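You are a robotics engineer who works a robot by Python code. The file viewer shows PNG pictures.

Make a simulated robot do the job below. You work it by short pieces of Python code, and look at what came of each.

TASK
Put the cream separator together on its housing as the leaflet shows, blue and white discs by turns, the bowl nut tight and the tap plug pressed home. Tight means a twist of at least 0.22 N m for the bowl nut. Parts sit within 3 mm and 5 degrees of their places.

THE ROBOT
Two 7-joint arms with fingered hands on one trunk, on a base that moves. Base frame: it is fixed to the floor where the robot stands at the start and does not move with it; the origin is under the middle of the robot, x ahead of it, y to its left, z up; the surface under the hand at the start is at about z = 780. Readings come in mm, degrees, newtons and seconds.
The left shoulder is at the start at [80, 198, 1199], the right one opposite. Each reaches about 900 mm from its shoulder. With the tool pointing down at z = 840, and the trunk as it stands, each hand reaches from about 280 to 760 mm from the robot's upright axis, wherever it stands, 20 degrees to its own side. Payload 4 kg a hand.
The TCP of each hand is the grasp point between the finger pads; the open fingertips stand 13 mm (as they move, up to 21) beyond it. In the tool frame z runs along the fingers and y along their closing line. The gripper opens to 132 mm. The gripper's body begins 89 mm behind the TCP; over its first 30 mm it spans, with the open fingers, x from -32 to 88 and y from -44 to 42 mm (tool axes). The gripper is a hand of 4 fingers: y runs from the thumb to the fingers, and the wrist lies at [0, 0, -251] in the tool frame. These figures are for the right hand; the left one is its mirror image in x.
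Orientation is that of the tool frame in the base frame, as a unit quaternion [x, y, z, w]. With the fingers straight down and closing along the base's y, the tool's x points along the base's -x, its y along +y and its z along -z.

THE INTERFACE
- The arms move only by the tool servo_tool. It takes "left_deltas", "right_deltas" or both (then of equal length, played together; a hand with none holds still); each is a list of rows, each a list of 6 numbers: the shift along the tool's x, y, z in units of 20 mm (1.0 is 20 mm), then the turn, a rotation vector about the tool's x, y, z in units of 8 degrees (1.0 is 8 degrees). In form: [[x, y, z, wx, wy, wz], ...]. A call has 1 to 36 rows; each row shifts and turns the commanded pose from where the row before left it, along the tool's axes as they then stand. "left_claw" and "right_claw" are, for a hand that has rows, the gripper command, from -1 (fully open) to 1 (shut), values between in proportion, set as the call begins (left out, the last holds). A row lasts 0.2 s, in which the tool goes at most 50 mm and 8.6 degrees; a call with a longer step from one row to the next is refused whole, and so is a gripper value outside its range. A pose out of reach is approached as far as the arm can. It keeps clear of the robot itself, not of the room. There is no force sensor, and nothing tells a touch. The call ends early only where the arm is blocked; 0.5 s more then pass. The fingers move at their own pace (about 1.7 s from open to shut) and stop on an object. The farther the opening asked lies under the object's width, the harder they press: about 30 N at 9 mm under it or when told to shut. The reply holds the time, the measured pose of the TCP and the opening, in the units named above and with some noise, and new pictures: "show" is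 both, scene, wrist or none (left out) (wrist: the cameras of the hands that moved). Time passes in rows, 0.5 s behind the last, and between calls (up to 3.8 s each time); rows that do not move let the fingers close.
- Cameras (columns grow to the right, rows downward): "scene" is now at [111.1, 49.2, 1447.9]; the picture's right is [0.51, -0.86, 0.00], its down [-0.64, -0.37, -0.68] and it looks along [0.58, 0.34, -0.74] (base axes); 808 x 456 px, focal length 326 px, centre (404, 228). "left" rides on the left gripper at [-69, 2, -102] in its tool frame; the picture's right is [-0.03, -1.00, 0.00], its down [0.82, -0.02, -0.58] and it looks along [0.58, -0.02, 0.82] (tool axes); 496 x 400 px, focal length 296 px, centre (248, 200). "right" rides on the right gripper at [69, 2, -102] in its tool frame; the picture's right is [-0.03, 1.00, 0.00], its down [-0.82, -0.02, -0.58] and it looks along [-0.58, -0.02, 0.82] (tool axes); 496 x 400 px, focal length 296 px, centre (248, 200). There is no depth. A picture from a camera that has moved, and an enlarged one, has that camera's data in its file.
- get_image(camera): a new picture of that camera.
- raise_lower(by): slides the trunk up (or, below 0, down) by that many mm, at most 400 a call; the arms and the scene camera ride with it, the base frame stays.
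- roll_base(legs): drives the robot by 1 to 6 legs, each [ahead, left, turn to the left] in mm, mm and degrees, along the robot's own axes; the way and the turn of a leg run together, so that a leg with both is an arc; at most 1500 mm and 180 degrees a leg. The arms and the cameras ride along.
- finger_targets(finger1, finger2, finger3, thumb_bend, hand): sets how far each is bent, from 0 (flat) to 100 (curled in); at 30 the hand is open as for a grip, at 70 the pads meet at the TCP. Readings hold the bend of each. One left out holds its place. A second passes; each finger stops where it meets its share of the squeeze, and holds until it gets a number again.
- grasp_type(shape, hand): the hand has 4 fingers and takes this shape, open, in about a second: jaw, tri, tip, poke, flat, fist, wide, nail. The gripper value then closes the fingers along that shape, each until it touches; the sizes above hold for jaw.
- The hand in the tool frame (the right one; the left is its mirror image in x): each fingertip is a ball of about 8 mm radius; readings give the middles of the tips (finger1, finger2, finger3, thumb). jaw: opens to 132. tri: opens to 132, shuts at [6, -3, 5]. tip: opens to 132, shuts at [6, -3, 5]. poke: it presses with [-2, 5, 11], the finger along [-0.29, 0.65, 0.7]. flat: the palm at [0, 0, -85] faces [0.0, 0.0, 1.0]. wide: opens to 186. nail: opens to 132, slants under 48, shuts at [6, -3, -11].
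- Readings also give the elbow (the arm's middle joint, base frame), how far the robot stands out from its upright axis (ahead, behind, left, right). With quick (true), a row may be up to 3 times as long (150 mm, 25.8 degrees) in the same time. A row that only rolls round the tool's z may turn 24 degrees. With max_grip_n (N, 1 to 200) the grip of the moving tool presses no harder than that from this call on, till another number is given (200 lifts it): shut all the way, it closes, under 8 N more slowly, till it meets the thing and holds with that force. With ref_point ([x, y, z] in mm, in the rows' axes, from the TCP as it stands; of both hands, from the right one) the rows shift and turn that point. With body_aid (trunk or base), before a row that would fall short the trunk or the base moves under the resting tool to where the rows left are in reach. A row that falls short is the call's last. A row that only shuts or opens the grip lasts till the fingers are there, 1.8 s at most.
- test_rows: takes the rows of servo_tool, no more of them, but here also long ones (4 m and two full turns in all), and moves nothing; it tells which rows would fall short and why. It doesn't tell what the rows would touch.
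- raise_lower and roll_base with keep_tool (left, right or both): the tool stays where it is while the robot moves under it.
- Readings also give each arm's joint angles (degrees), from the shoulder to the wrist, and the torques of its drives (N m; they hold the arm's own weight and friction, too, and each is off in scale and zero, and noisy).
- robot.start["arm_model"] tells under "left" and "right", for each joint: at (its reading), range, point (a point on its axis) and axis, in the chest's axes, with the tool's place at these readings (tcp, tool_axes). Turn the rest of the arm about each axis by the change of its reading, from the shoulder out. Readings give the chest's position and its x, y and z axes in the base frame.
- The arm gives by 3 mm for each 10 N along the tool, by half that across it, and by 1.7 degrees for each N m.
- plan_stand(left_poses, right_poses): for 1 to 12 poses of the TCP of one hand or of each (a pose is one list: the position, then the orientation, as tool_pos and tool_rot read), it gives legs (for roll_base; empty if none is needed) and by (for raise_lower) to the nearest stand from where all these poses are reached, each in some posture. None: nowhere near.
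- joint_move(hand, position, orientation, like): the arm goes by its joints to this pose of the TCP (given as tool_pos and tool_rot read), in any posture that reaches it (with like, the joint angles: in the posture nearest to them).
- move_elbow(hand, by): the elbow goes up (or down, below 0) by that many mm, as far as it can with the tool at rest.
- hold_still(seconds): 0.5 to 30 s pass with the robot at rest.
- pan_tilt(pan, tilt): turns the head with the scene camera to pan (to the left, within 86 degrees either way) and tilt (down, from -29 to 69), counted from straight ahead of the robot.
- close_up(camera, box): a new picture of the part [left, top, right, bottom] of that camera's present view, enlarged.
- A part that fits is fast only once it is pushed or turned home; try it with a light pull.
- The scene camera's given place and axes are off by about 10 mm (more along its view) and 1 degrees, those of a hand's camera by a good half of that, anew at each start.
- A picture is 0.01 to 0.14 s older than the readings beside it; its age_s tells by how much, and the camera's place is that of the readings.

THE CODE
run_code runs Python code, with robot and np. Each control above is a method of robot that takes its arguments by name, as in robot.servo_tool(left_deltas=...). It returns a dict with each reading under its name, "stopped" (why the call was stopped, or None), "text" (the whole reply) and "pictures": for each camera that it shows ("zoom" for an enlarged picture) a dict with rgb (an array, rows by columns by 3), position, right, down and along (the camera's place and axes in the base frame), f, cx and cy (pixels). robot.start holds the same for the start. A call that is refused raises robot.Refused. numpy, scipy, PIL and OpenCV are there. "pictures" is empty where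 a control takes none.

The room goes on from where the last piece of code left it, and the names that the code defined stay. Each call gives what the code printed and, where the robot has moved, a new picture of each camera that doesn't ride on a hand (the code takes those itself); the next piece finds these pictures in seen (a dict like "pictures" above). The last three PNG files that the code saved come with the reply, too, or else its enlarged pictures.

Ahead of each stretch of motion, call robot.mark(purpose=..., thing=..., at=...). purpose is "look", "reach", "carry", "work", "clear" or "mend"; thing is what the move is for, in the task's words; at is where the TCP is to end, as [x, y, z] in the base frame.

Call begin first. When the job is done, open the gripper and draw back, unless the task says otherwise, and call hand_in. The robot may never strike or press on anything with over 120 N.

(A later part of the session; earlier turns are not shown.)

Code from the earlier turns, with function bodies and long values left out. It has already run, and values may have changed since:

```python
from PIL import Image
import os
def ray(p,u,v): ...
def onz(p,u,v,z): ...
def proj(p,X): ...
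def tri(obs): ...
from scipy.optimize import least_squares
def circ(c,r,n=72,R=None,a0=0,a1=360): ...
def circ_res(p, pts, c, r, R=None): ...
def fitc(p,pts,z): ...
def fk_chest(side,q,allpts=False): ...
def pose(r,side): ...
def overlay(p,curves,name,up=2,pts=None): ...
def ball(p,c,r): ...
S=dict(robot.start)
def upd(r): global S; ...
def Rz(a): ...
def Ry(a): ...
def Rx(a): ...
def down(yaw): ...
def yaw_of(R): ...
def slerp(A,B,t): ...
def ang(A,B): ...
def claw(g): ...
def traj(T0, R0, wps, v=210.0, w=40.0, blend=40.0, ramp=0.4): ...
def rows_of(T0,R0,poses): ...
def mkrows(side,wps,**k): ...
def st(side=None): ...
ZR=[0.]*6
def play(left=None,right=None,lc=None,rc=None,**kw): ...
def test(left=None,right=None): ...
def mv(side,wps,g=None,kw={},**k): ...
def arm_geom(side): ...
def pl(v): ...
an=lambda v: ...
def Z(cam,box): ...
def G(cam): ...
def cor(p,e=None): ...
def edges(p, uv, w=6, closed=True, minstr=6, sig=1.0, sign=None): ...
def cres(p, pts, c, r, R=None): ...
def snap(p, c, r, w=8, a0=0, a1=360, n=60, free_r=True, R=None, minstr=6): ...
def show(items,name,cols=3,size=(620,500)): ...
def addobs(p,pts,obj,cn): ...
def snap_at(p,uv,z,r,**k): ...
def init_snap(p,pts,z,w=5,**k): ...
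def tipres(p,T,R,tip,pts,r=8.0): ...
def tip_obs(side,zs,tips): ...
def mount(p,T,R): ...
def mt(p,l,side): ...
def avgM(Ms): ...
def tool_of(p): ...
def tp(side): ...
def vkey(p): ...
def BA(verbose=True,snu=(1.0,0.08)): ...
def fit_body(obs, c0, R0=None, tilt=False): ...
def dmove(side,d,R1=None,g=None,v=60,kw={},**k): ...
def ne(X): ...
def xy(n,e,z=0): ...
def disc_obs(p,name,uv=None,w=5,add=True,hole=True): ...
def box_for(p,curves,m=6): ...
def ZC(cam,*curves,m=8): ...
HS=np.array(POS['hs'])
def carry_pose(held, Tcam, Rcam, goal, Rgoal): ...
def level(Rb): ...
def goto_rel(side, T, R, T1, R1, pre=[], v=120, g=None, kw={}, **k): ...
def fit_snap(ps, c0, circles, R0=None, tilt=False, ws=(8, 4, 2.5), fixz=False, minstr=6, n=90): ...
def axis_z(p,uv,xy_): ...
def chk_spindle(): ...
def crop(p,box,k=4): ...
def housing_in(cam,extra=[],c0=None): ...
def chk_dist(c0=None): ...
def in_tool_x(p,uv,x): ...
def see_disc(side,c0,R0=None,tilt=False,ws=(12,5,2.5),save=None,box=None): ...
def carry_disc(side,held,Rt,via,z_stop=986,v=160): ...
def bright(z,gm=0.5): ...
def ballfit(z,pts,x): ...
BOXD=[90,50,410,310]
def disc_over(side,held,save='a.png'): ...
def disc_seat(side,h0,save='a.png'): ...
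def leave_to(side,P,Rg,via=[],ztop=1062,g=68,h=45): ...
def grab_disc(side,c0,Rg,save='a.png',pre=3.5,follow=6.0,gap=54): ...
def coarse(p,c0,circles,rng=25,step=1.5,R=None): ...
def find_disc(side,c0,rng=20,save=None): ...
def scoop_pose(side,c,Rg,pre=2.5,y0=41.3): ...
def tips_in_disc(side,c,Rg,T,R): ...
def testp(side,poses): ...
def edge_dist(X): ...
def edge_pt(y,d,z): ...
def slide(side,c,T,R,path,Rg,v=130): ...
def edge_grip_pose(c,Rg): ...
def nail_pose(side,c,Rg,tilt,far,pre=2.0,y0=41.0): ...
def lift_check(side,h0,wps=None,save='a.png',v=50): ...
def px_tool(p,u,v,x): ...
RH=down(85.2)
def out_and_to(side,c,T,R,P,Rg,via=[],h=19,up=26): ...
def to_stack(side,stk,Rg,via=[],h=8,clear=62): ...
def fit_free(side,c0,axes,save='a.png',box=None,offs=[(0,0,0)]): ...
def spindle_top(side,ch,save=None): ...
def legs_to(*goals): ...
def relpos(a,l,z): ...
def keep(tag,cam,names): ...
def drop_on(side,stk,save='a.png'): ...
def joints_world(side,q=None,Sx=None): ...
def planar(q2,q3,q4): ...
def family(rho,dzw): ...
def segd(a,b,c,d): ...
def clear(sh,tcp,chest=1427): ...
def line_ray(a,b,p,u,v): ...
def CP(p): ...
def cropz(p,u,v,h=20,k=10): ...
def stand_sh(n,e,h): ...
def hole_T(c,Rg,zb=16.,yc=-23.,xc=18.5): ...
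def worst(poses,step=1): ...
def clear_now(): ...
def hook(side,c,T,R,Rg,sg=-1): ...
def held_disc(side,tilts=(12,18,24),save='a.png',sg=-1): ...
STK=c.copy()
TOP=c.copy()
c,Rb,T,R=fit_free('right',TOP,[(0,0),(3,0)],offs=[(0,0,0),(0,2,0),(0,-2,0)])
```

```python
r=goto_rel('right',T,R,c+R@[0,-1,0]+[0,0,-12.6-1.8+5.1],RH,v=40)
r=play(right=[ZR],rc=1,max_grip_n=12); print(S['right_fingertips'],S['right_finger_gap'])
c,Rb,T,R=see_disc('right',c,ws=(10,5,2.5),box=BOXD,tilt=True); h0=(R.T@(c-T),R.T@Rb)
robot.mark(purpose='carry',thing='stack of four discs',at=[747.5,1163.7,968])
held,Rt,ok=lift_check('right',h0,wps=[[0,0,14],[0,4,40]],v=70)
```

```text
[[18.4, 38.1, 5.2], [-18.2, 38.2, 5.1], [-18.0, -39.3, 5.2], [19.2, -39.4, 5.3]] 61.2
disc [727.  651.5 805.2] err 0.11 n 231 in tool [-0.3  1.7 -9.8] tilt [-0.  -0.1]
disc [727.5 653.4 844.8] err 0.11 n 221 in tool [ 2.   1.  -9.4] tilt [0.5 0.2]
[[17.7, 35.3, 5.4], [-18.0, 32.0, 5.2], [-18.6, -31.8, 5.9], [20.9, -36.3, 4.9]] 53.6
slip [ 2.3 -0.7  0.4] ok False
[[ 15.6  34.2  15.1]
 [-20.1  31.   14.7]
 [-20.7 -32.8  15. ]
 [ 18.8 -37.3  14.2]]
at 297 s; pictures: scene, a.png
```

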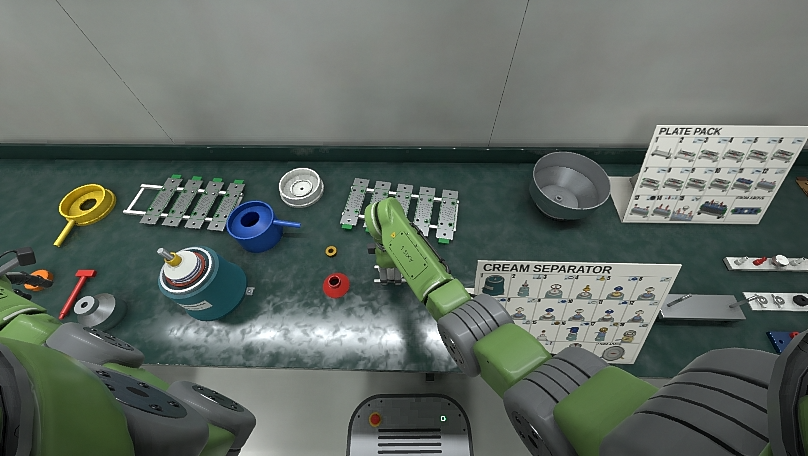

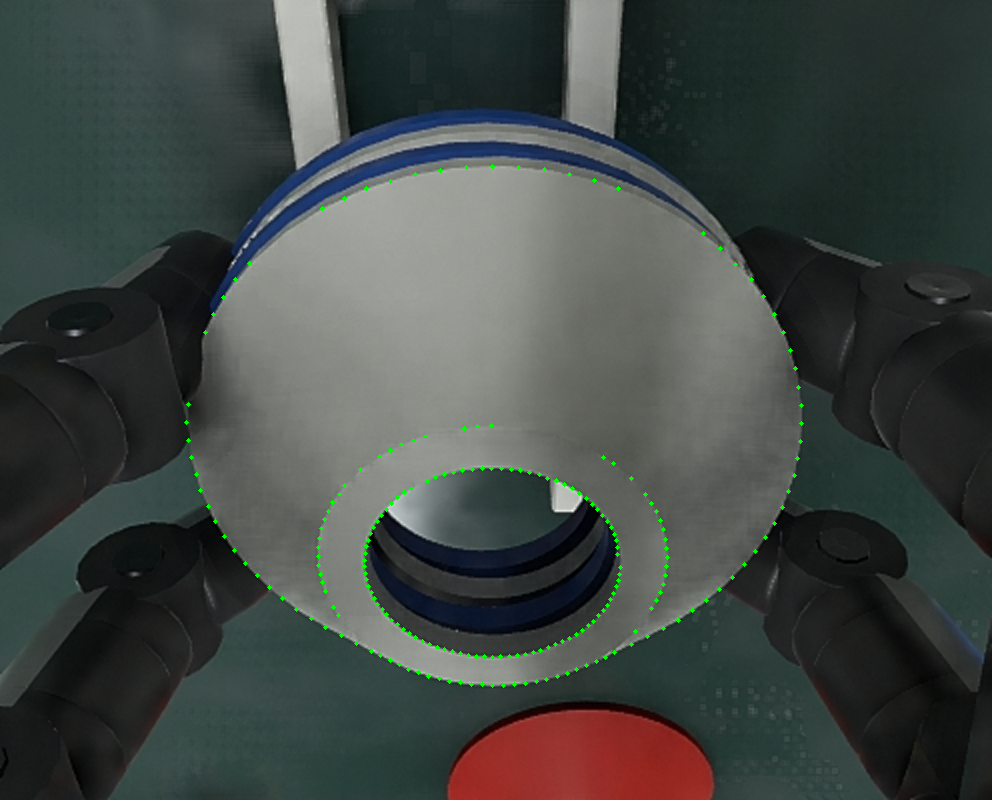

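```python
za=Z('right',[150,60,350,160]); zb=Z('right',[200,180,300,280]); zc=ZC('scene',circ(c,60))
gm=lambda p,g=0.6: dict(p,rgb=(255*(p['rgb']/255.)**g).astype(np.uint8))
cur=[circ(c+[0,0,-4.2*k-d],37.95) for k in range(4) for d in (0,)]
show([(gm(za),[],cur),(gm(zb),[],[circ(c+[0,0,19.05-4.2*k],13.9) for k in range(4)]),(gm(zc),[],[])],'a.png',size=(808,650))
```

```text
at 297 s; pictures: none, as the robot has not moved
```

```python
show([(gm(za),[],cur),(gm(zb),[],[circ(c+[0,0,19.05-4.2*k],13.9) for k in range(4)])],'c1.png',size=(808,650)); show([(gm(zc),[],[])],'c2.png',size=(808,456)); print(os.getcwd(),os.path.getsize('c1.png'))
```

```text
/workdir/runs/start0 921850
at 297 s; pictures: c1.png, c2.png
```

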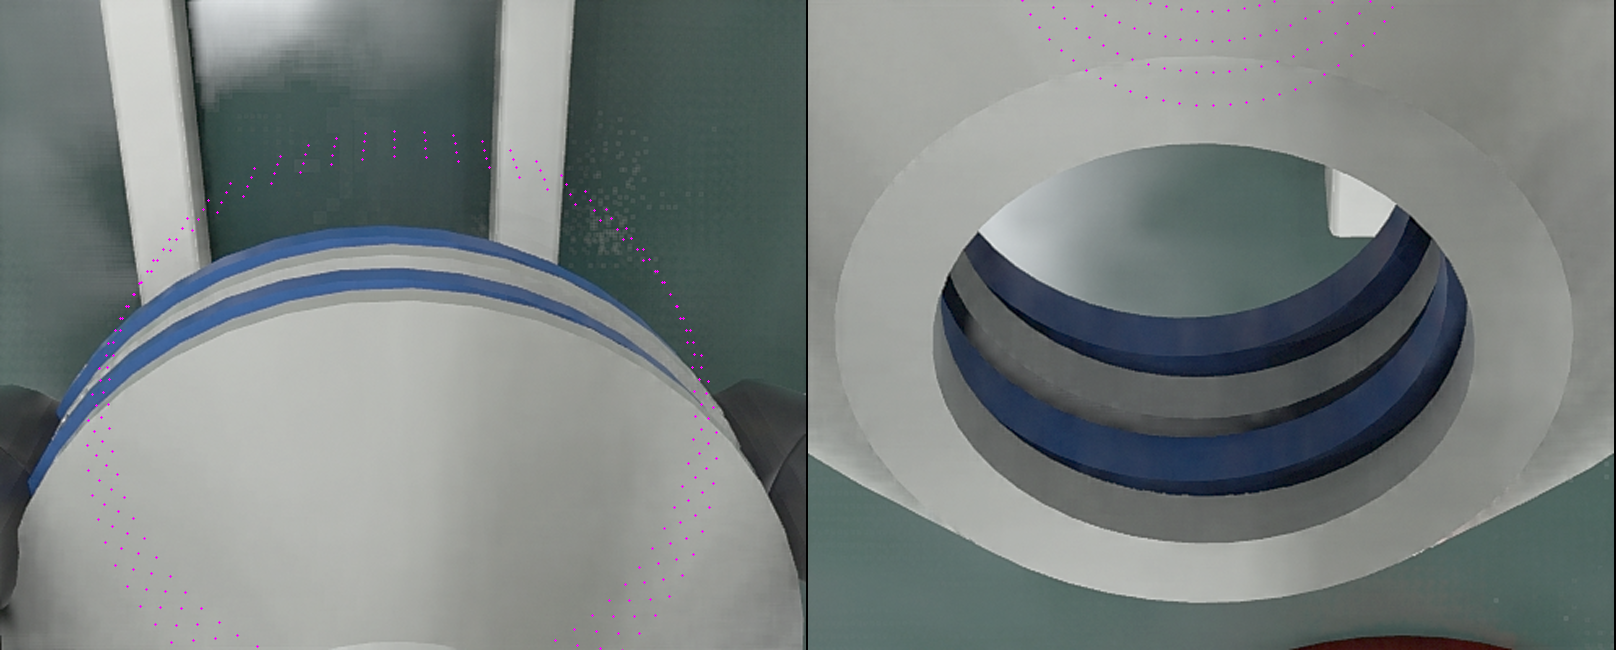

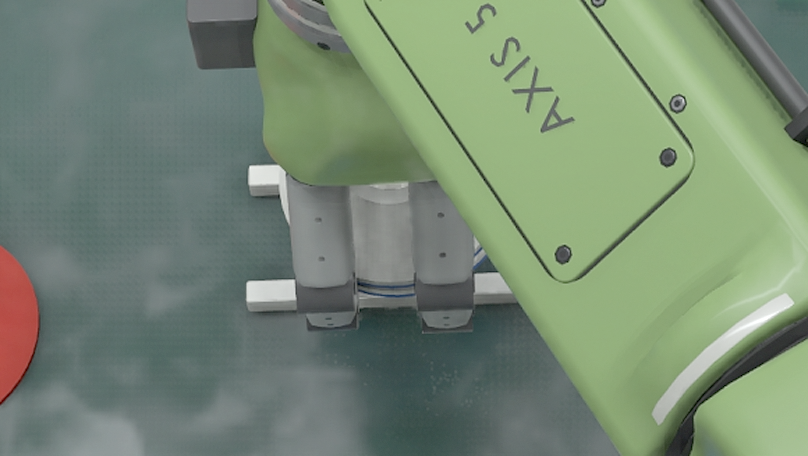

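```python
r=upd(robot.hold_still(seconds=1.0)); print(S['right_fingertips'],S['right_finger_gap'])
T,R=tp('right'); c,Rb,T,R=see_disc('right',T+R@held[0],ws=(8,4,2.5),box=BOXD,tilt=True,save='a.png')
```

```text
[[17.7, 35.3, 5.4], [-18.0, 32.0, 5.2], [-18.6, -31.8, 5.9], [20.9, -36.3, 4.9]] 53.6
disc [727.5 653.3 844.8] err 0.12 n 223 in tool [ 2.   1.  -9.5] tilt [0.5 0.1]
at 298 s; pictures: scene, a.png
```

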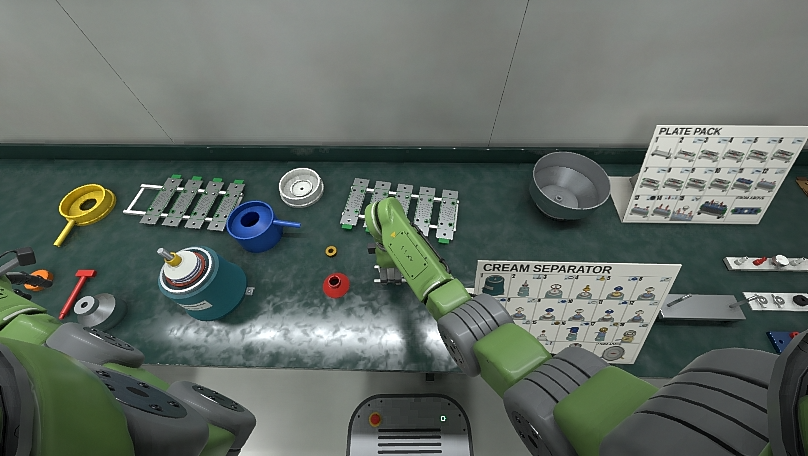

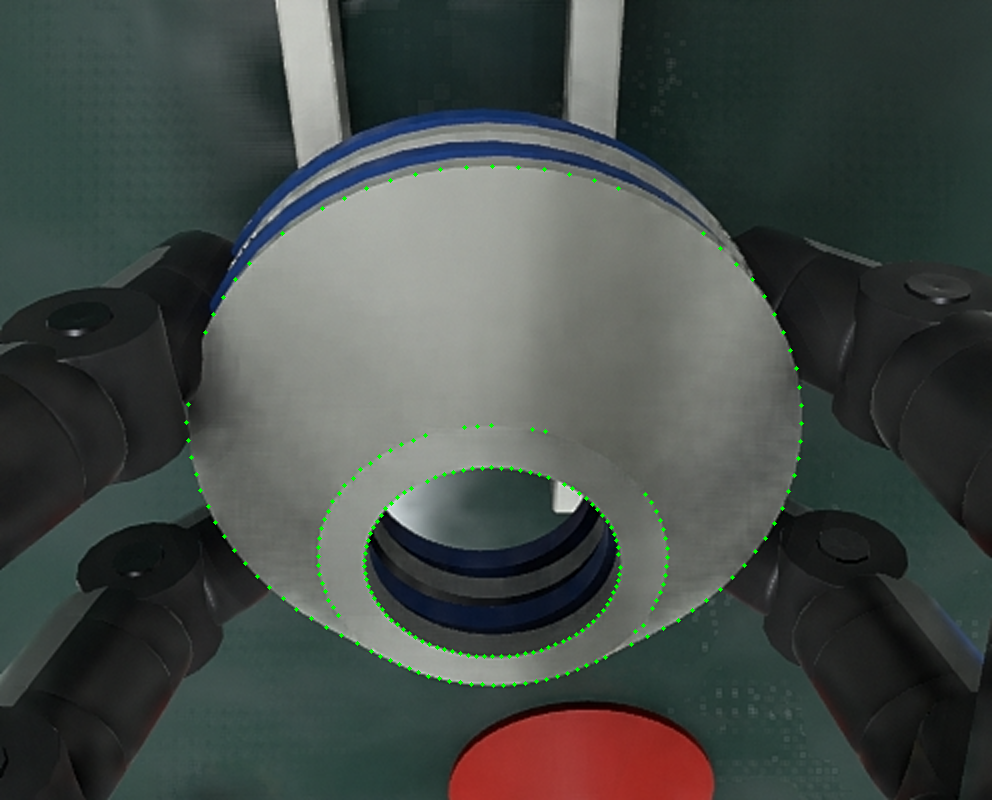

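```python
held=(R.T@(c-T),R.T@Rb)
Ts,Rs=pose(S,'right'); P=relpos(445,-20,1078)
r=mv('right',[(P,RH,170)],ramp=0.6); print(S['right_fingertips'])
r=upd(robot.roll_base(legs=legs_to((165,1239,0)))); print(r['stopped'],ne(S['robot x, y, heading']),S['robot x, y, heading'],S['right_tool_pos'],S['right_fingertips'])
T,R=tp('right'); c,Rb,T,R=see_disc('right',T+R@held[0],ws=(8,4,2.5),box=BOXD,tilt=True,save='a.png')
keep('s3','scene',['red','nut','bsp','cham','hood','plug','flo','ysp'])
zh=ZC('scene',circ([*HS,932],70)); ch,_,e1,g1=fit_snap(zh,[*HS,931.6],[(55.74,0),(61.25,0.2)],ws=(16,6,2)); print('housing',ch,e1); show([(zh,[x[1] for x in g1],[])],'b.png')
```

```text
[[18.2, 34.3, 4.8], [-17.8, 27.6, 3.6], [-18.1, -30.7, 4.8], [19.2, -34.3, 5.4]]
None [ 166.4 1240.9] [301.6, 1215.1, -6.9] [742.8, 1142.7, 1077.9] [[18.2, 34.3, 4.8], [-17.8, 27.6, 3.6], [-18.1, -30.7, 4.8], [19.2, -34.3, 5.4]]
disc [ 744.1 1139.7 1085.6] err 0.61 n 42 in tool [  1.1  -0.2 -10.1] tilt [-0.2 -0.9]
housing [ 747.9 1164.3  932.5] 0.14439988545149016
at 304 s; pictures: scene, a.png, b.png
```

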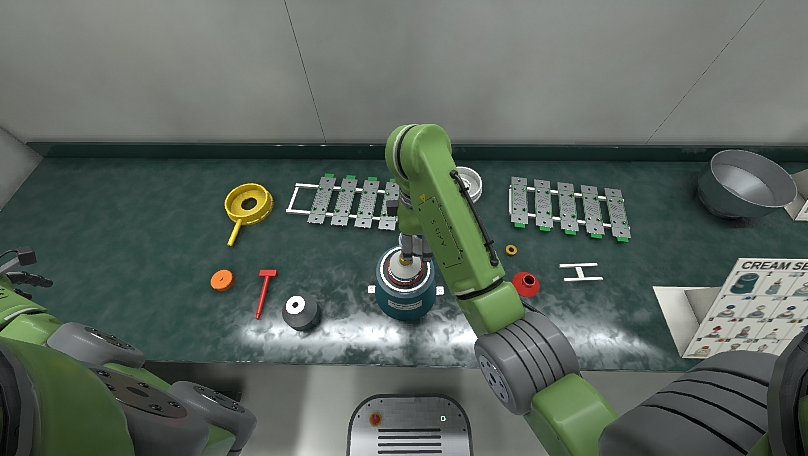

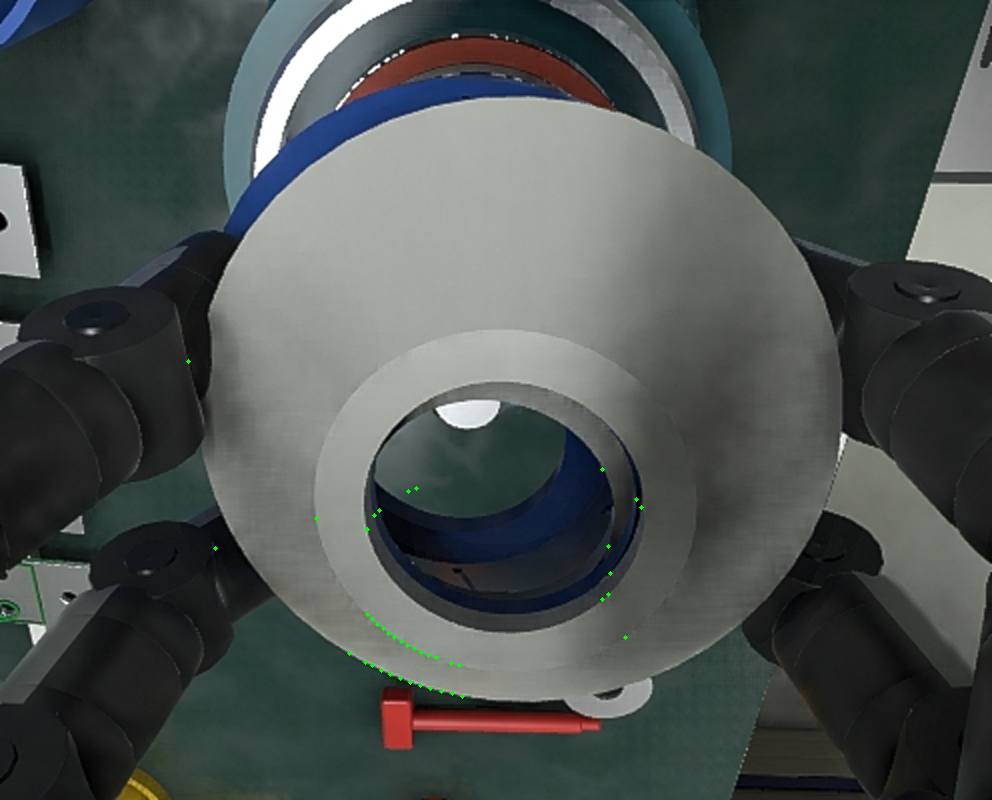

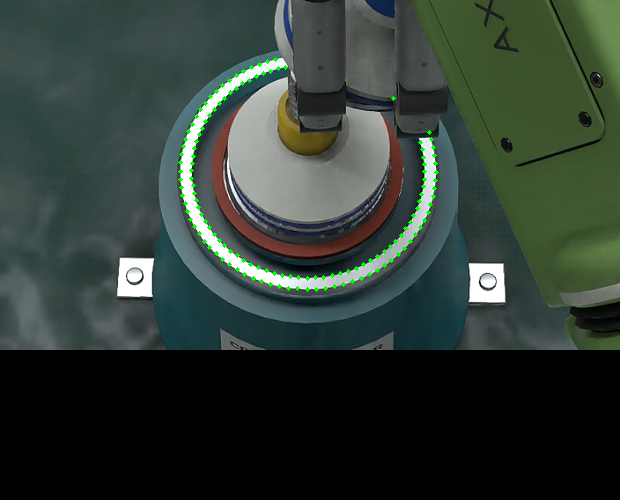

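```python
T,R=tp('right')
ct_,Rbt,T,R=fit_free('right',T+R@[0,3,-17],[(0,0),(0,-8),(0,-15),(0,8),(0,15),(5,-12),(-5,-12)],offs=[(0,0,0),(0,0,4),(3,0,0)],box=BOXD,save='c1.png')
zb=Z('right',[200,150,310,260]); zc=Z('scene',[385,225,445,275])
show([(gm(zb,0.5),[],[]),(gm(zc),[],[])],'c2.png',size=(808,650))
```

```text
disc [ 739.7 1136.1 1094.8] in tool [  5.1   3.9 -19.2] axis in tool [ 13. -15. -98.] tilt 11.2 n 56 0.49
at 304 s; pictures: c1.png, c2.png
```

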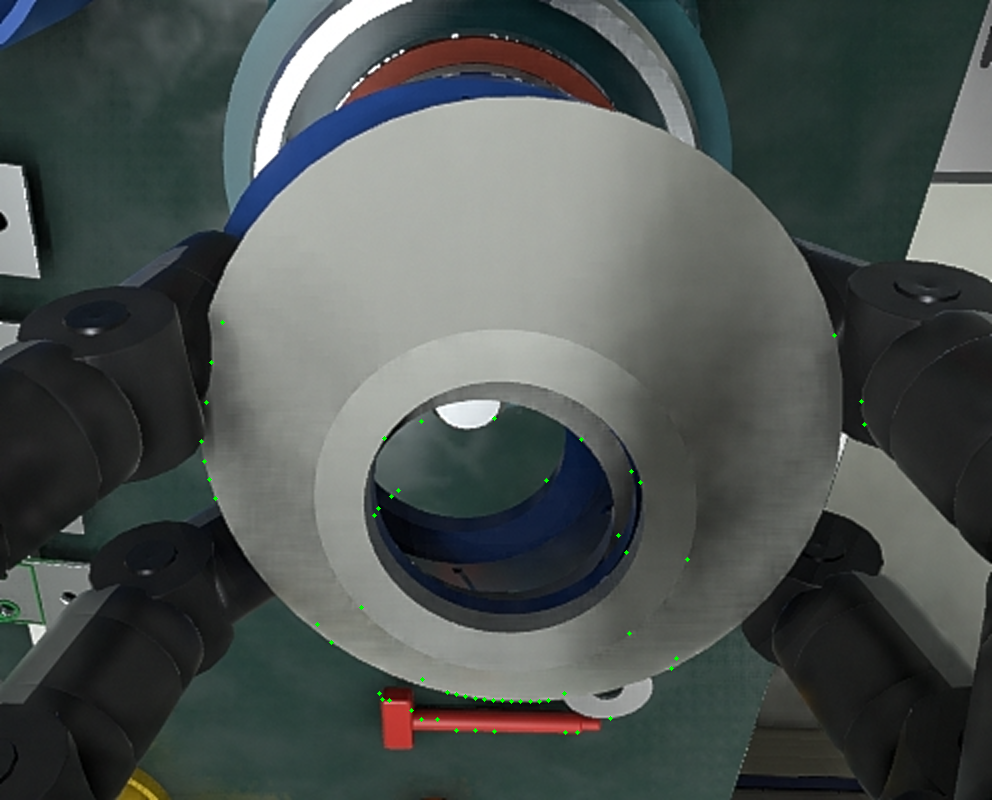

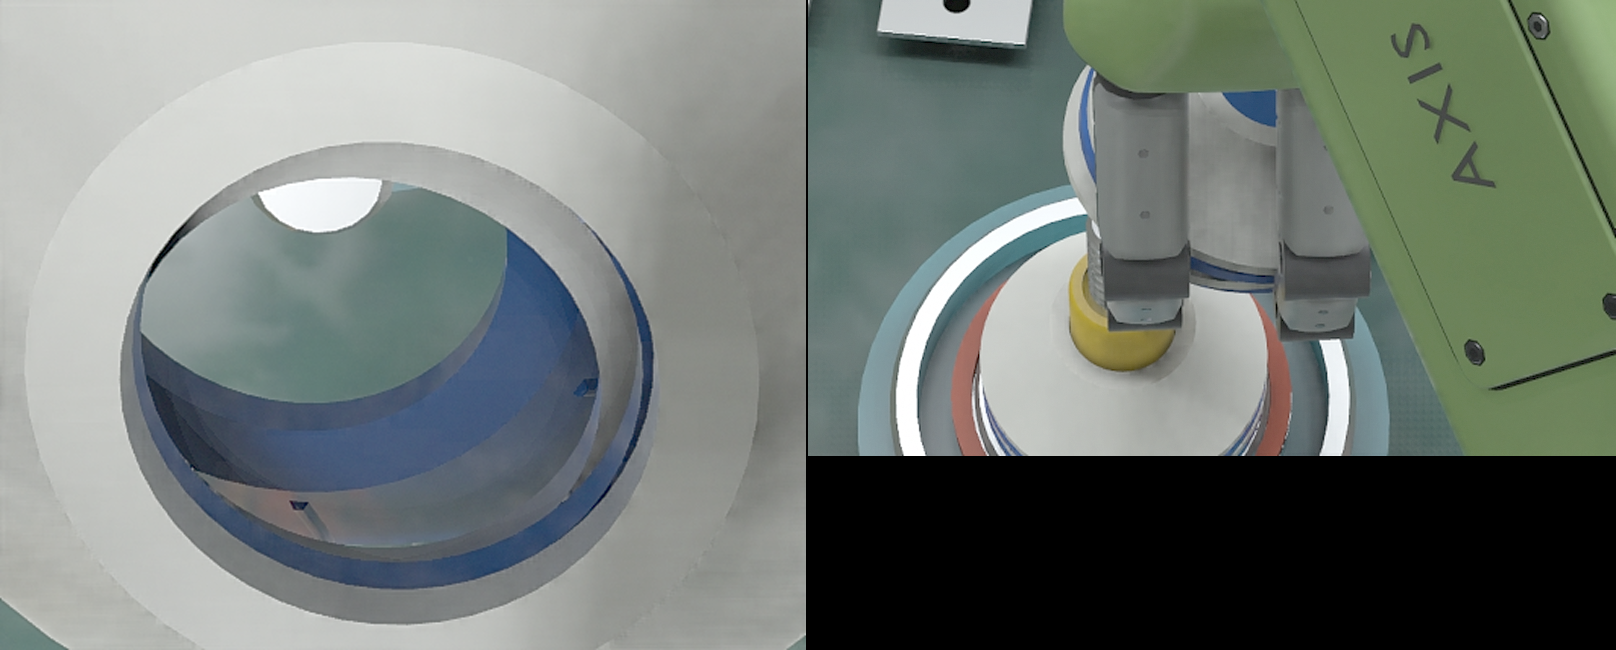

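```python
def fit_pts(obs,c0,ax0=(0,0),fix_ax=False):
    # obs: (pic,pts,r,h)
    def res(x):
        Rb=Rx(x[3])@Ry(x[4]) if not fix_ax else Rx(ax0[0])@Ry(ax0[1]); out=[]
        for p,pts,r_,h in obs:
            a=np.linspace(0,2*np.pi,720); C_=x[:3]+(Rb@np.c_[r_*np.cos(a),r_*np.sin(a),h+0*a].T).T
            uv=proj(cor(p),C_); 
            for q in pts:
                d=np.linalg.norm(uv-q,axis=1); i=np.argmin(d); t=uv[(i+1)%720]-uv[i-1]; t/=np.linalg.norm(t); e=q-uv[i]; out.append((e[0]*t[1]-e[1]*t[0])*300/p['f'])
        return np.array(out)
    s=least_squares(res,np.r_[c0,ax0],diff_step=1e-4,x_scale=1.); Rb=Rx(s.x[3])@Ry(s.x[4]) if not fix_ax else Rx(ax0[0])@Ry(ax0[1])
    return s.x[:3],Rb,np.sqrt(np.mean(s.fun**2))
zd=Z('right',BOXD); T,R=tool_of(zd); A=lambda l,k: np.array(l,float)/k
ctop,Rtop,e=fit_pts([(zd,A([(520,97),(400,113),(300,163),(230,245),(203,410),(240,545),(350,650),(520,701),(680,660),(790,555),(843,420),(800,245),(680,140)],2),37.95,0),(zd,A([(500,330),(315,490),(696,500),(510,672)],2),18.97,19.05),(zd,A([(503,382),(365,500),(643,510),(510,632)],2),13.9,19.05)],T+R@[3,3,-17],(1,1))
print('top',R.T@(ctop-T),'hole',R.T@(ctop+19*Rtop[:,2]-T),R.T@Rtop[:,2],np.degrees(np.arccos(Rtop[2,2])),e)
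k=1.625
cbot,Rbot,e=fit_pts([(zd,A([(240,205),(300,135),(380,92),(470,75),(540,80)],2),37.95,-2.5),(zb,A([(200,375),(310,403),(420,375),(490,310),(507,260)],k),13.9,16.55),(zb,A([(220,475),(320,491),(430,472),(520,410),(575,340)],k),18.97,19.05),(zb,A([(300,431),(400,413)],k),13.9,19.05)],T+R@[0,0,3],(1,1))
print('bot',R.T@(cbot-T),'hole',R.T@(cbot+19*Rbot[:,2]-T),R.T@Rbot[:,2],np.degrees(np.arccos(Rbot[2,2])),e)
def dcur(c_,Rb_): 
    a=np.linspace(0,2*np.pi,90); return [c_+(Rb_@np.c_[r_*np.cos(a),r_*np.sin(a),h+0*a].T).T for r_,h in [(37.95,0),(18.97,19.05),(13.9,19.05)]]
show([(zd,[],dcur(ctop,Rtop)+dcur(cbot,Rbot))],'c1.png',size=(992,800))
print(np.array([Rbot.T@(T+R@f-cbot) for f in np.array(S['right_fingertips'])]))
```

```text
top [  8.7   3.2 -13.2] hole [ 12.4   2.1 -31.8] [ 0.2 -0.1 -1. ] 11.723668162519987 0.9835148777897427
bot [ 5.9 -1.8  7.8] hole [  8.2  -3.9 -10.9] [ 0.1 -0.1 -1. ] 9.501269773624598 0.5614192885243839
[[-37.3  -8.7   0.6]
 [-27.2  26.4  -2. ]
 [ 30.7  21.6   3.1]
 [ 30.6 -15.6   7.6]]
at 304 s; pictures: c1.png
```

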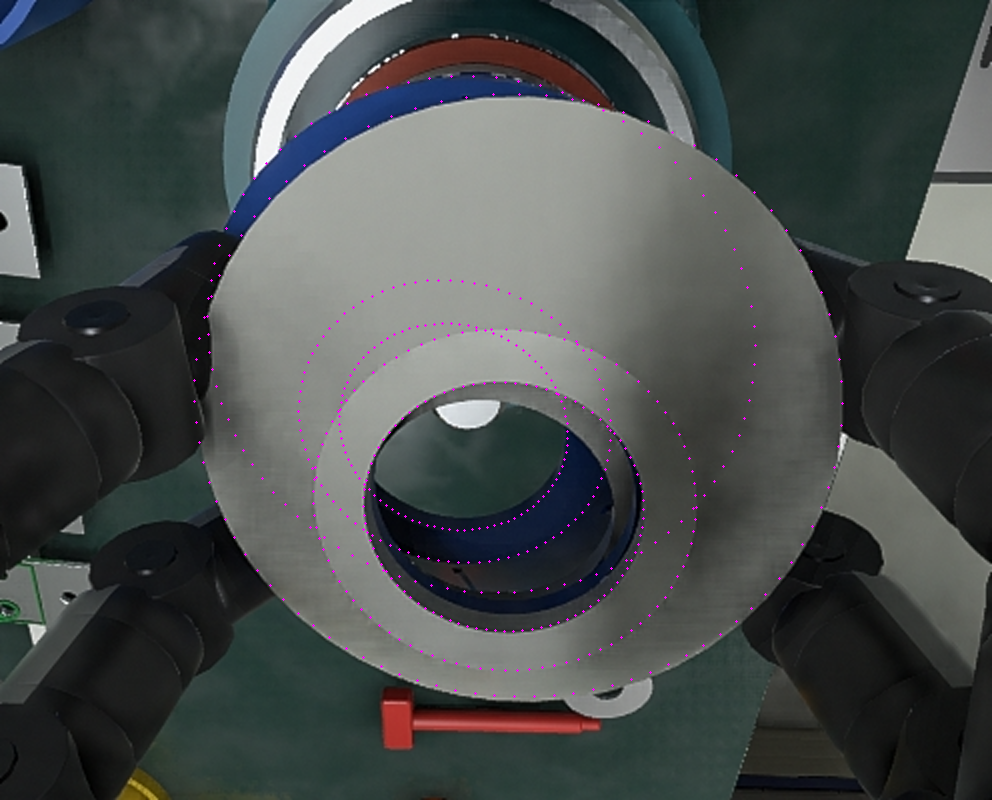

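```python
ch,e1,zh,g1=housing_in('right'); print(ch,e1,T,sum(len(x[1]) for x in g1))
sp=onz(cor(zb),321/k,232/k,1029.9); print('spindle far edge',sp, sp+R@[6.3,0,0])
ax=(ch[:2]+(sp+R@[6.3,0,0])[:2])/2 if np.linalg.norm(ch[:2]-(sp+R@[6.3,0,0])[:2])<3 else None
print(ax)
if ax is not None:
    Tg=np.r_[ax-(R@[9.5,-1.5,0])[:2],996.]
    r=goto_rel('right',T,R,Tg,R,pre=[(np.r_[Tg[:2],T[2]-18],R,70)],v=70,blend=10,ramp=0.4)
    print(S['right_fingertips'])
    pg=G('right'); Image.fromarray(pg['rgb']).resize((992,800)).save('b.png')
```

```text
[ 750.7 1162.9  931.4] 0.11226654003825629 [ 744.  1140.8 1075.6] 77
spindle far edge [ 751.3 1169.2 1029.9] [ 750.7 1162.9 1029.9]
[ 750.7 1162.9]
[[18.2, 34.3, 4.8], [-17.8, 27.6, 3.6], [-18.1, -30.7, 4.8], [19.2, -34.3, 5.4]]
at 306 s; pictures: scene, b.png
```

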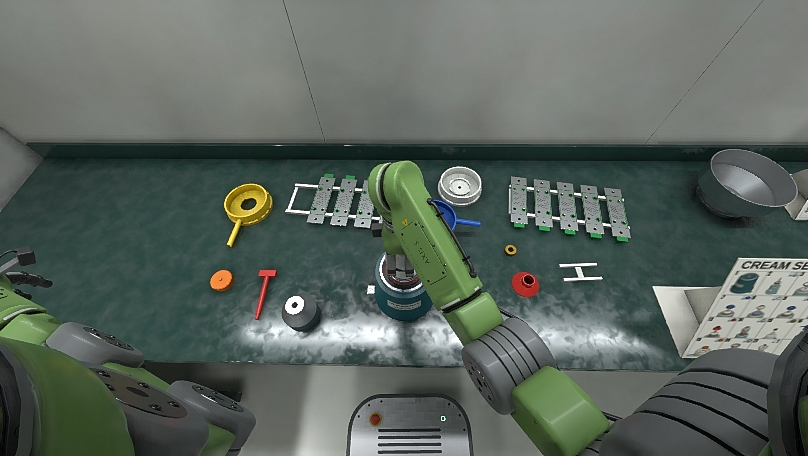

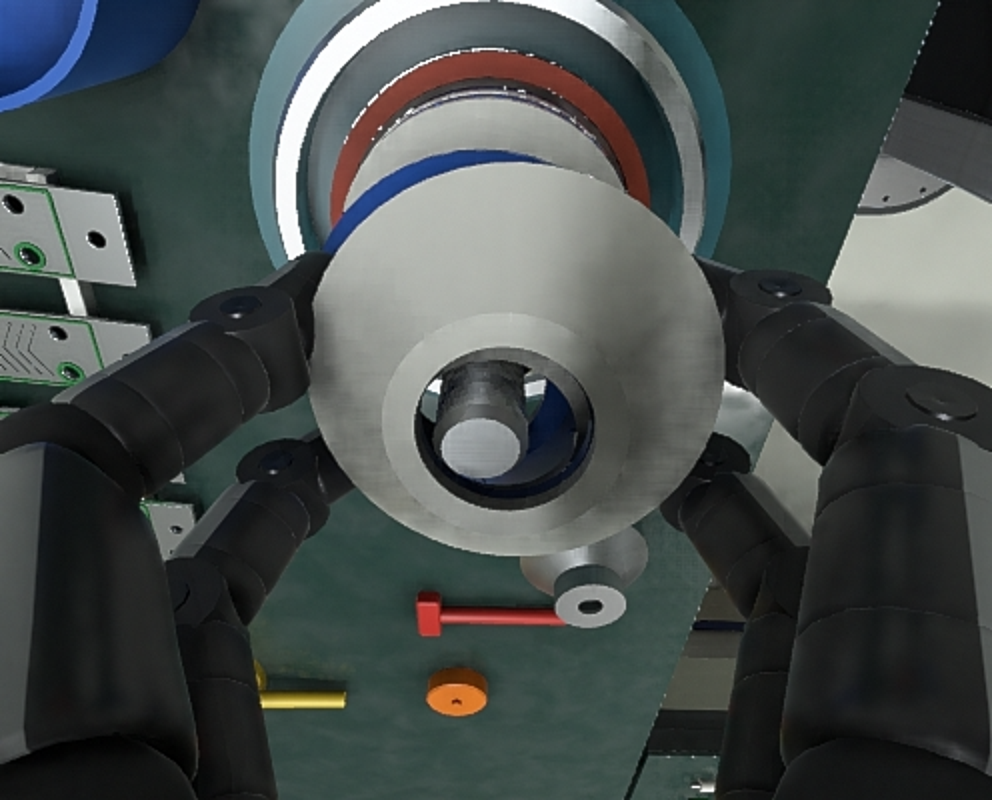

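```python
T,R=tp('right'); ch,e1,zh,g1=housing_in('right'); ct=spindle_top('right',ch); print(R.T@(ch-T),R.T@(ct-T))
ax=(ch[:2]*0.4+ct[:2]*0.6); ztube=ch[2]+64.4
Tg=np.r_[ax-(R@[8.2,-3.9,0])[:2],ztube-15.5]; print(Tg-T)
tq0=np.array(S['right_joint torques'])
r=goto_rel('right',T,R,Tg,R,pre=[(np.r_[Tg[:2],T[2]-3],R,15)],v=20,blend=1)
print(S['right_fingertips'],np.array(S['right_joint torques'])-tq0)
pg=G('right'); Image.fromarray(pg['rgb']).resize((992,800)).save('b.png')
zb=Z('right',[190,160,310,280]); show([(gm(zb,0.5),[],[])],'c2.png',size=(808,650))
```

```text
spindle top [ 749.6 1163.3 1029.1] 1.19 45
[ 8.7 -1.6 67.5] [  8.4  -1.7 -30.8]
[ -2.3  -0.1 -18.6]
[[18.2, 34.3, 4.8], [-18.1, 27.4, 4.5], [-17.7, -30.1, 5.3], [19.2, -34.3, 5.4]] [-1.3  0.4  0.7  0.1  0.1 -0.   0.1]
at 308 s; pictures: scene, b.png, c2.png
```

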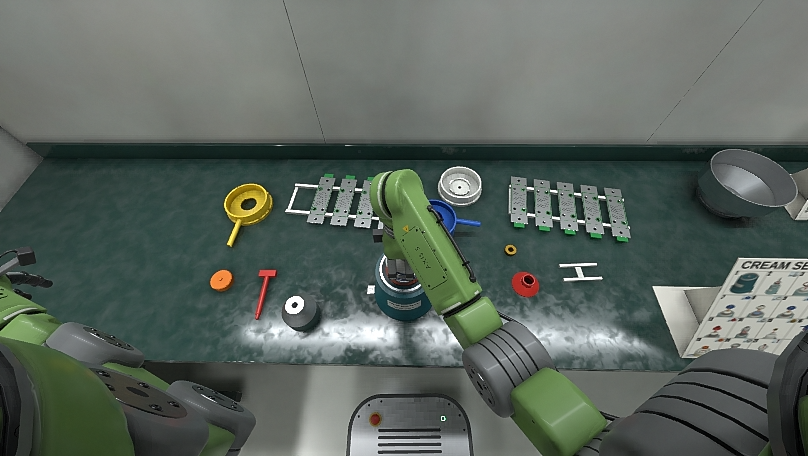

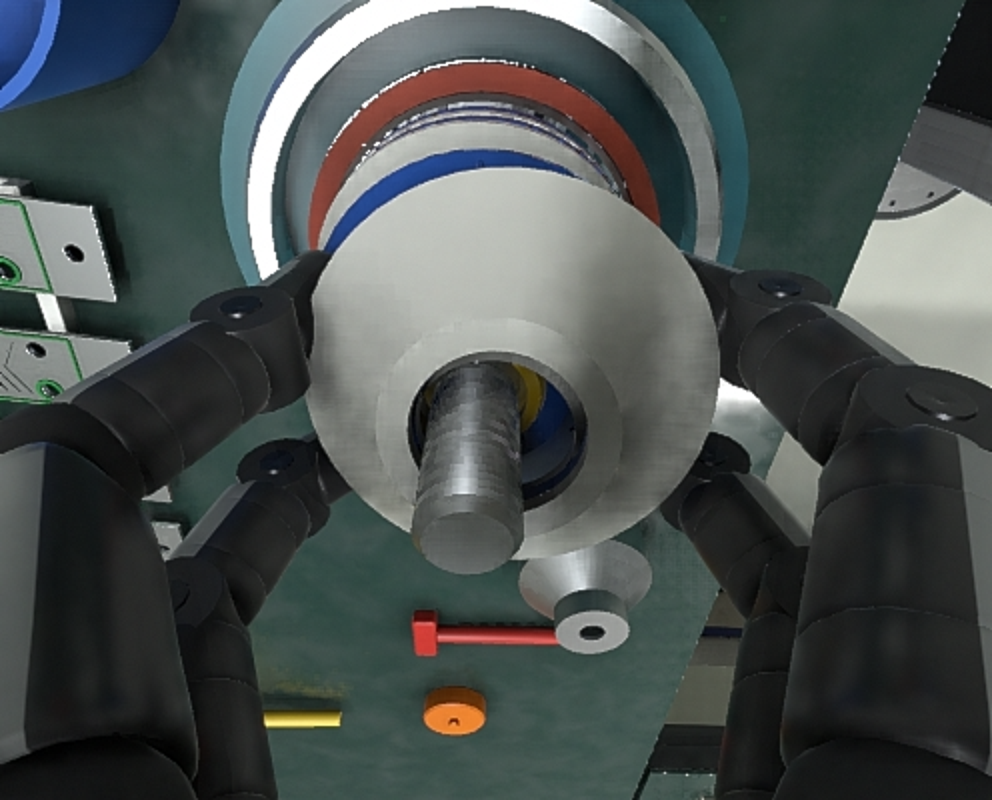

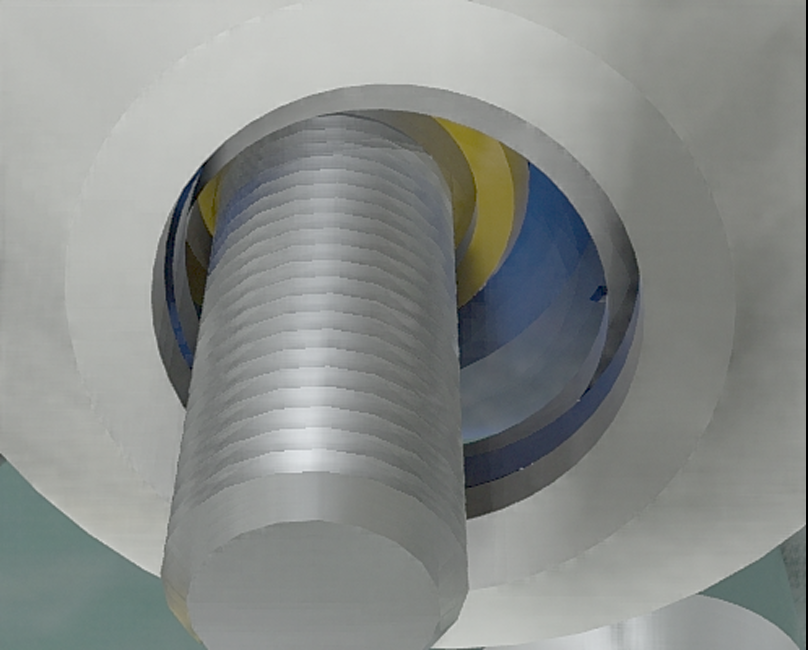

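```python
r=play(right=[ZR,ZR],rc=claw(60)); print(S['right_fingertips'])
r=upd(robot.hold_still(seconds=0.5))
pg=G('right'); Image.fromarray(pg['rgb']).resize((992,800)).save('b.png')
zb=Z('right',[150,50,350,290]); show([(gm(zb,0.6),[],[])],'c2.png',size=(992,800))
```

```text
[[17.6, 39.4, 4.9], [-17.8, 36.0, 4.6], [-18.2, -37.7, 4.9], [19.5, -39.2, 4.4]]
at 310 s; pictures: scene, b.png, c2.png
```

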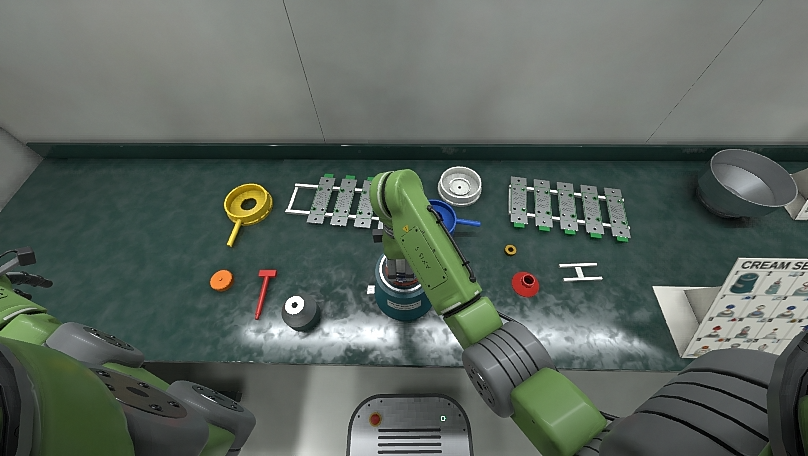

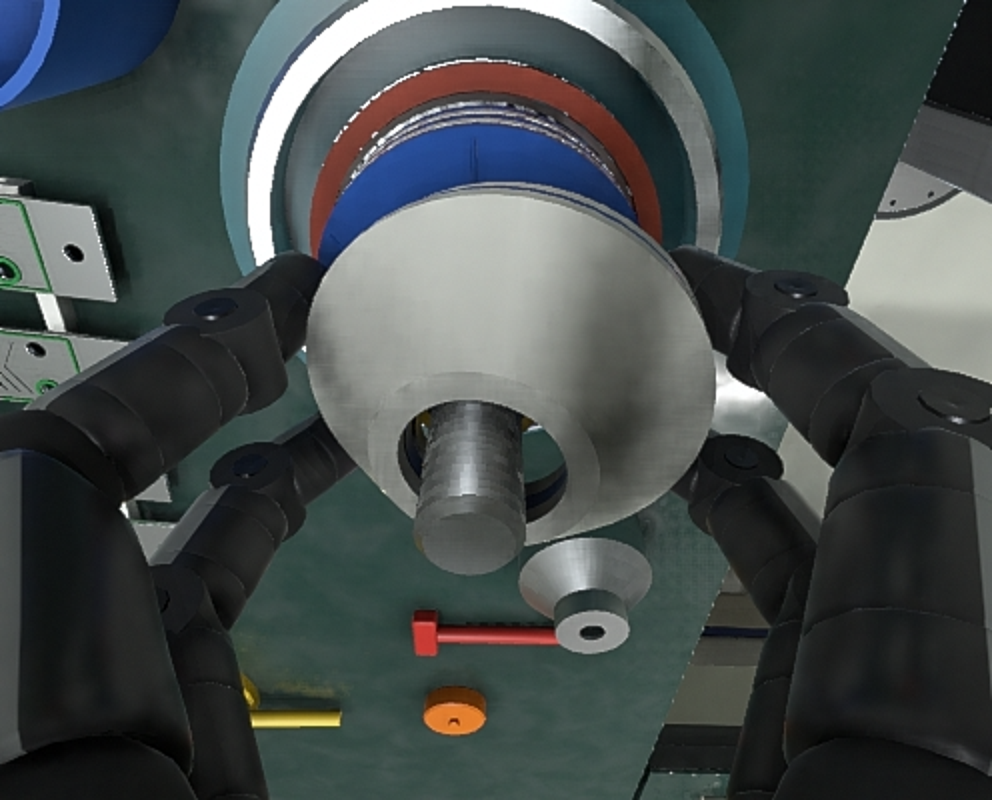

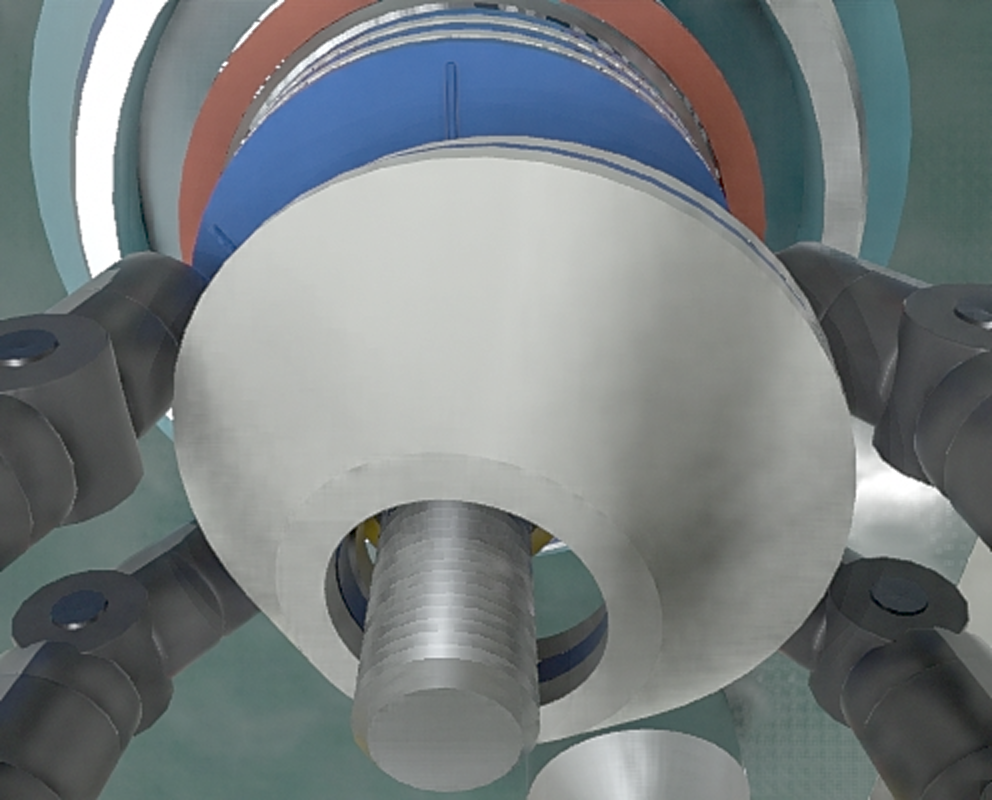

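```python
zd=Z('right',[150,50,350,290]); T,R=tool_of(zd)
ctop,Rtop,e=fit_pts([(zd,A([(490,157),(350,175),(240,250),(190,320),(175,400),(195,510),(270,615),(620,727),(740,685),(820,600),(855,480),(820,340),(720,235),(610,178)],2),37.95,0),(zd,A([(450,453),(277,570),(660,620),(330,490),(600,510)],2),18.97,19.05),(zd,A([(450,501),(326,580),(608,620),(345,530),(570,545),(570,692)],2),13.9,19.05)],T+R@[3,3,-10],(1,1))
ctop,Rtop,e,g=fit_snap(zd,ctop,[(37.95,0),(13.9,19.05),(18.97,19.05)],R0=Rtop,ws=(4,2.5),tilt=True,minstr=4); show([(zd,[x[1] for x in g],[])],'c1.png',size=(992,800))
print('top',R.T@(ctop-T),'hole',R.T@(ctop+19*Rtop[:,2]-T),(R.T@Rtop[:,2]*100).round(),np.degrees(np.arccos(Rtop[2,2])),e)
ch,e1,zh,g1=housing_in('right'); ct=spindle_top('right',ch); print(R.T@(ch-T),R.T@(ct-T))
print(np.array([Rtop.T@(T+R@f-ctop) for f in np.array(S['right_fingertips'])]))
```

```text
top [  5.1   1.4 -12.6] hole [  4.8  -1.8 -31.3] [ -2. -17. -99.] 9.875118504508134 0.12899126180915188
spindle top [ 748.1 1161.8 1029.7] 1.08 36
[ 8.6 -2.9 48.5] [  8.2  -2.8 -49.8]
[[-33.8  -9.8 -25.1]
 [-29.   25.9 -22.5]
 [ 43.4  19.8 -10.2]
 [ 41.6 -17.9 -10. ]]
at 310 s; pictures: c1.png
```

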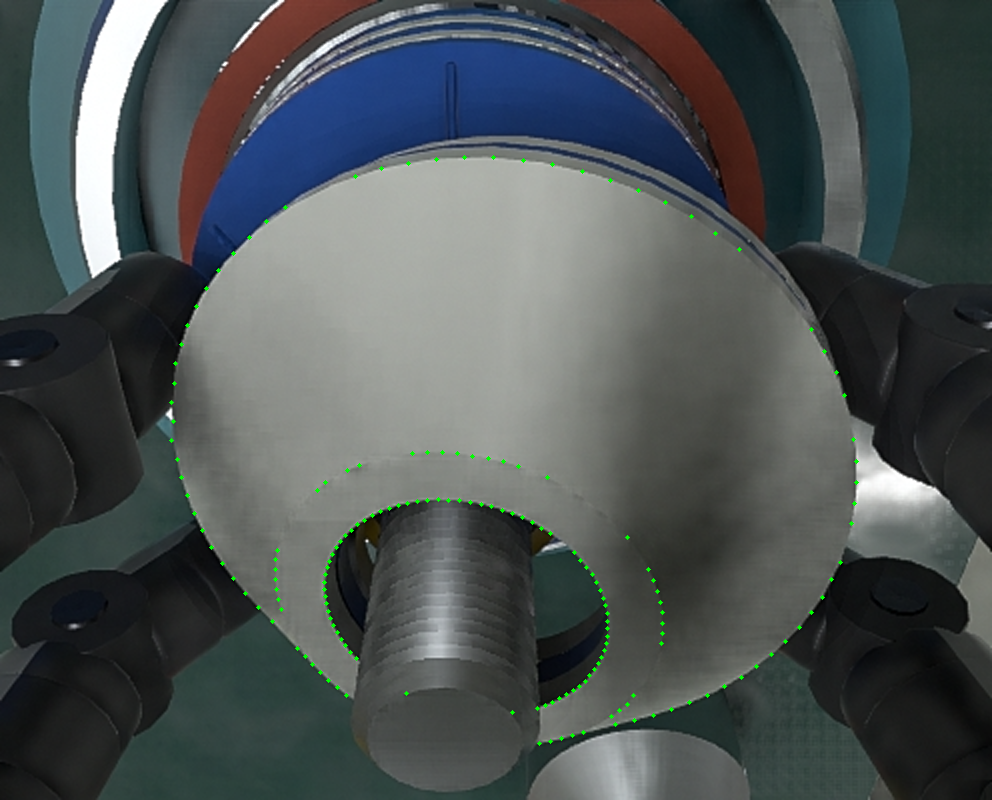

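```python
Ts,Rs=pose(S,'right')
r=mv('right',[(Ts+R@[3.4,-2.1,0.5],Rs,15),(Ts+R@[3.4,-2.1,7.],Rs,15)],blend=0.6)
zb=Z('right',[150,50,350,290]); show([(gm(zb,0.6),[],[])],'c2.png',size=(744,600))
zd=zb; T,R=tool_of(zd); c2_,Rb2,e,g=fit_snap(zd,T+R@[5.1,1.4,-12.6],[(37.95,0),(13.9,19.05),(18.97,19.05)],R0=Rtop,ws=(12,6,2.5),tilt=True,minstr=4)
print('top',R.T@(c2_-T),'hole',R.T@(c2_+19*Rb2[:,2]-T),(R.T@Rb2[:,2]*100).round(),e,sum(len(x[1]) for x in g))
ch,e1,zh,g1=housing_in('right'); print(R.T@(ch-T))
```

```text
top [  6.9   1.2 -13.9] hole [  5.5  -0.9 -32.7] [ -7. -11. -99.] 0.5756035292696036 65
[ 5.  -0.5 41.9]
at 311 s; pictures: scene, c2.png
```

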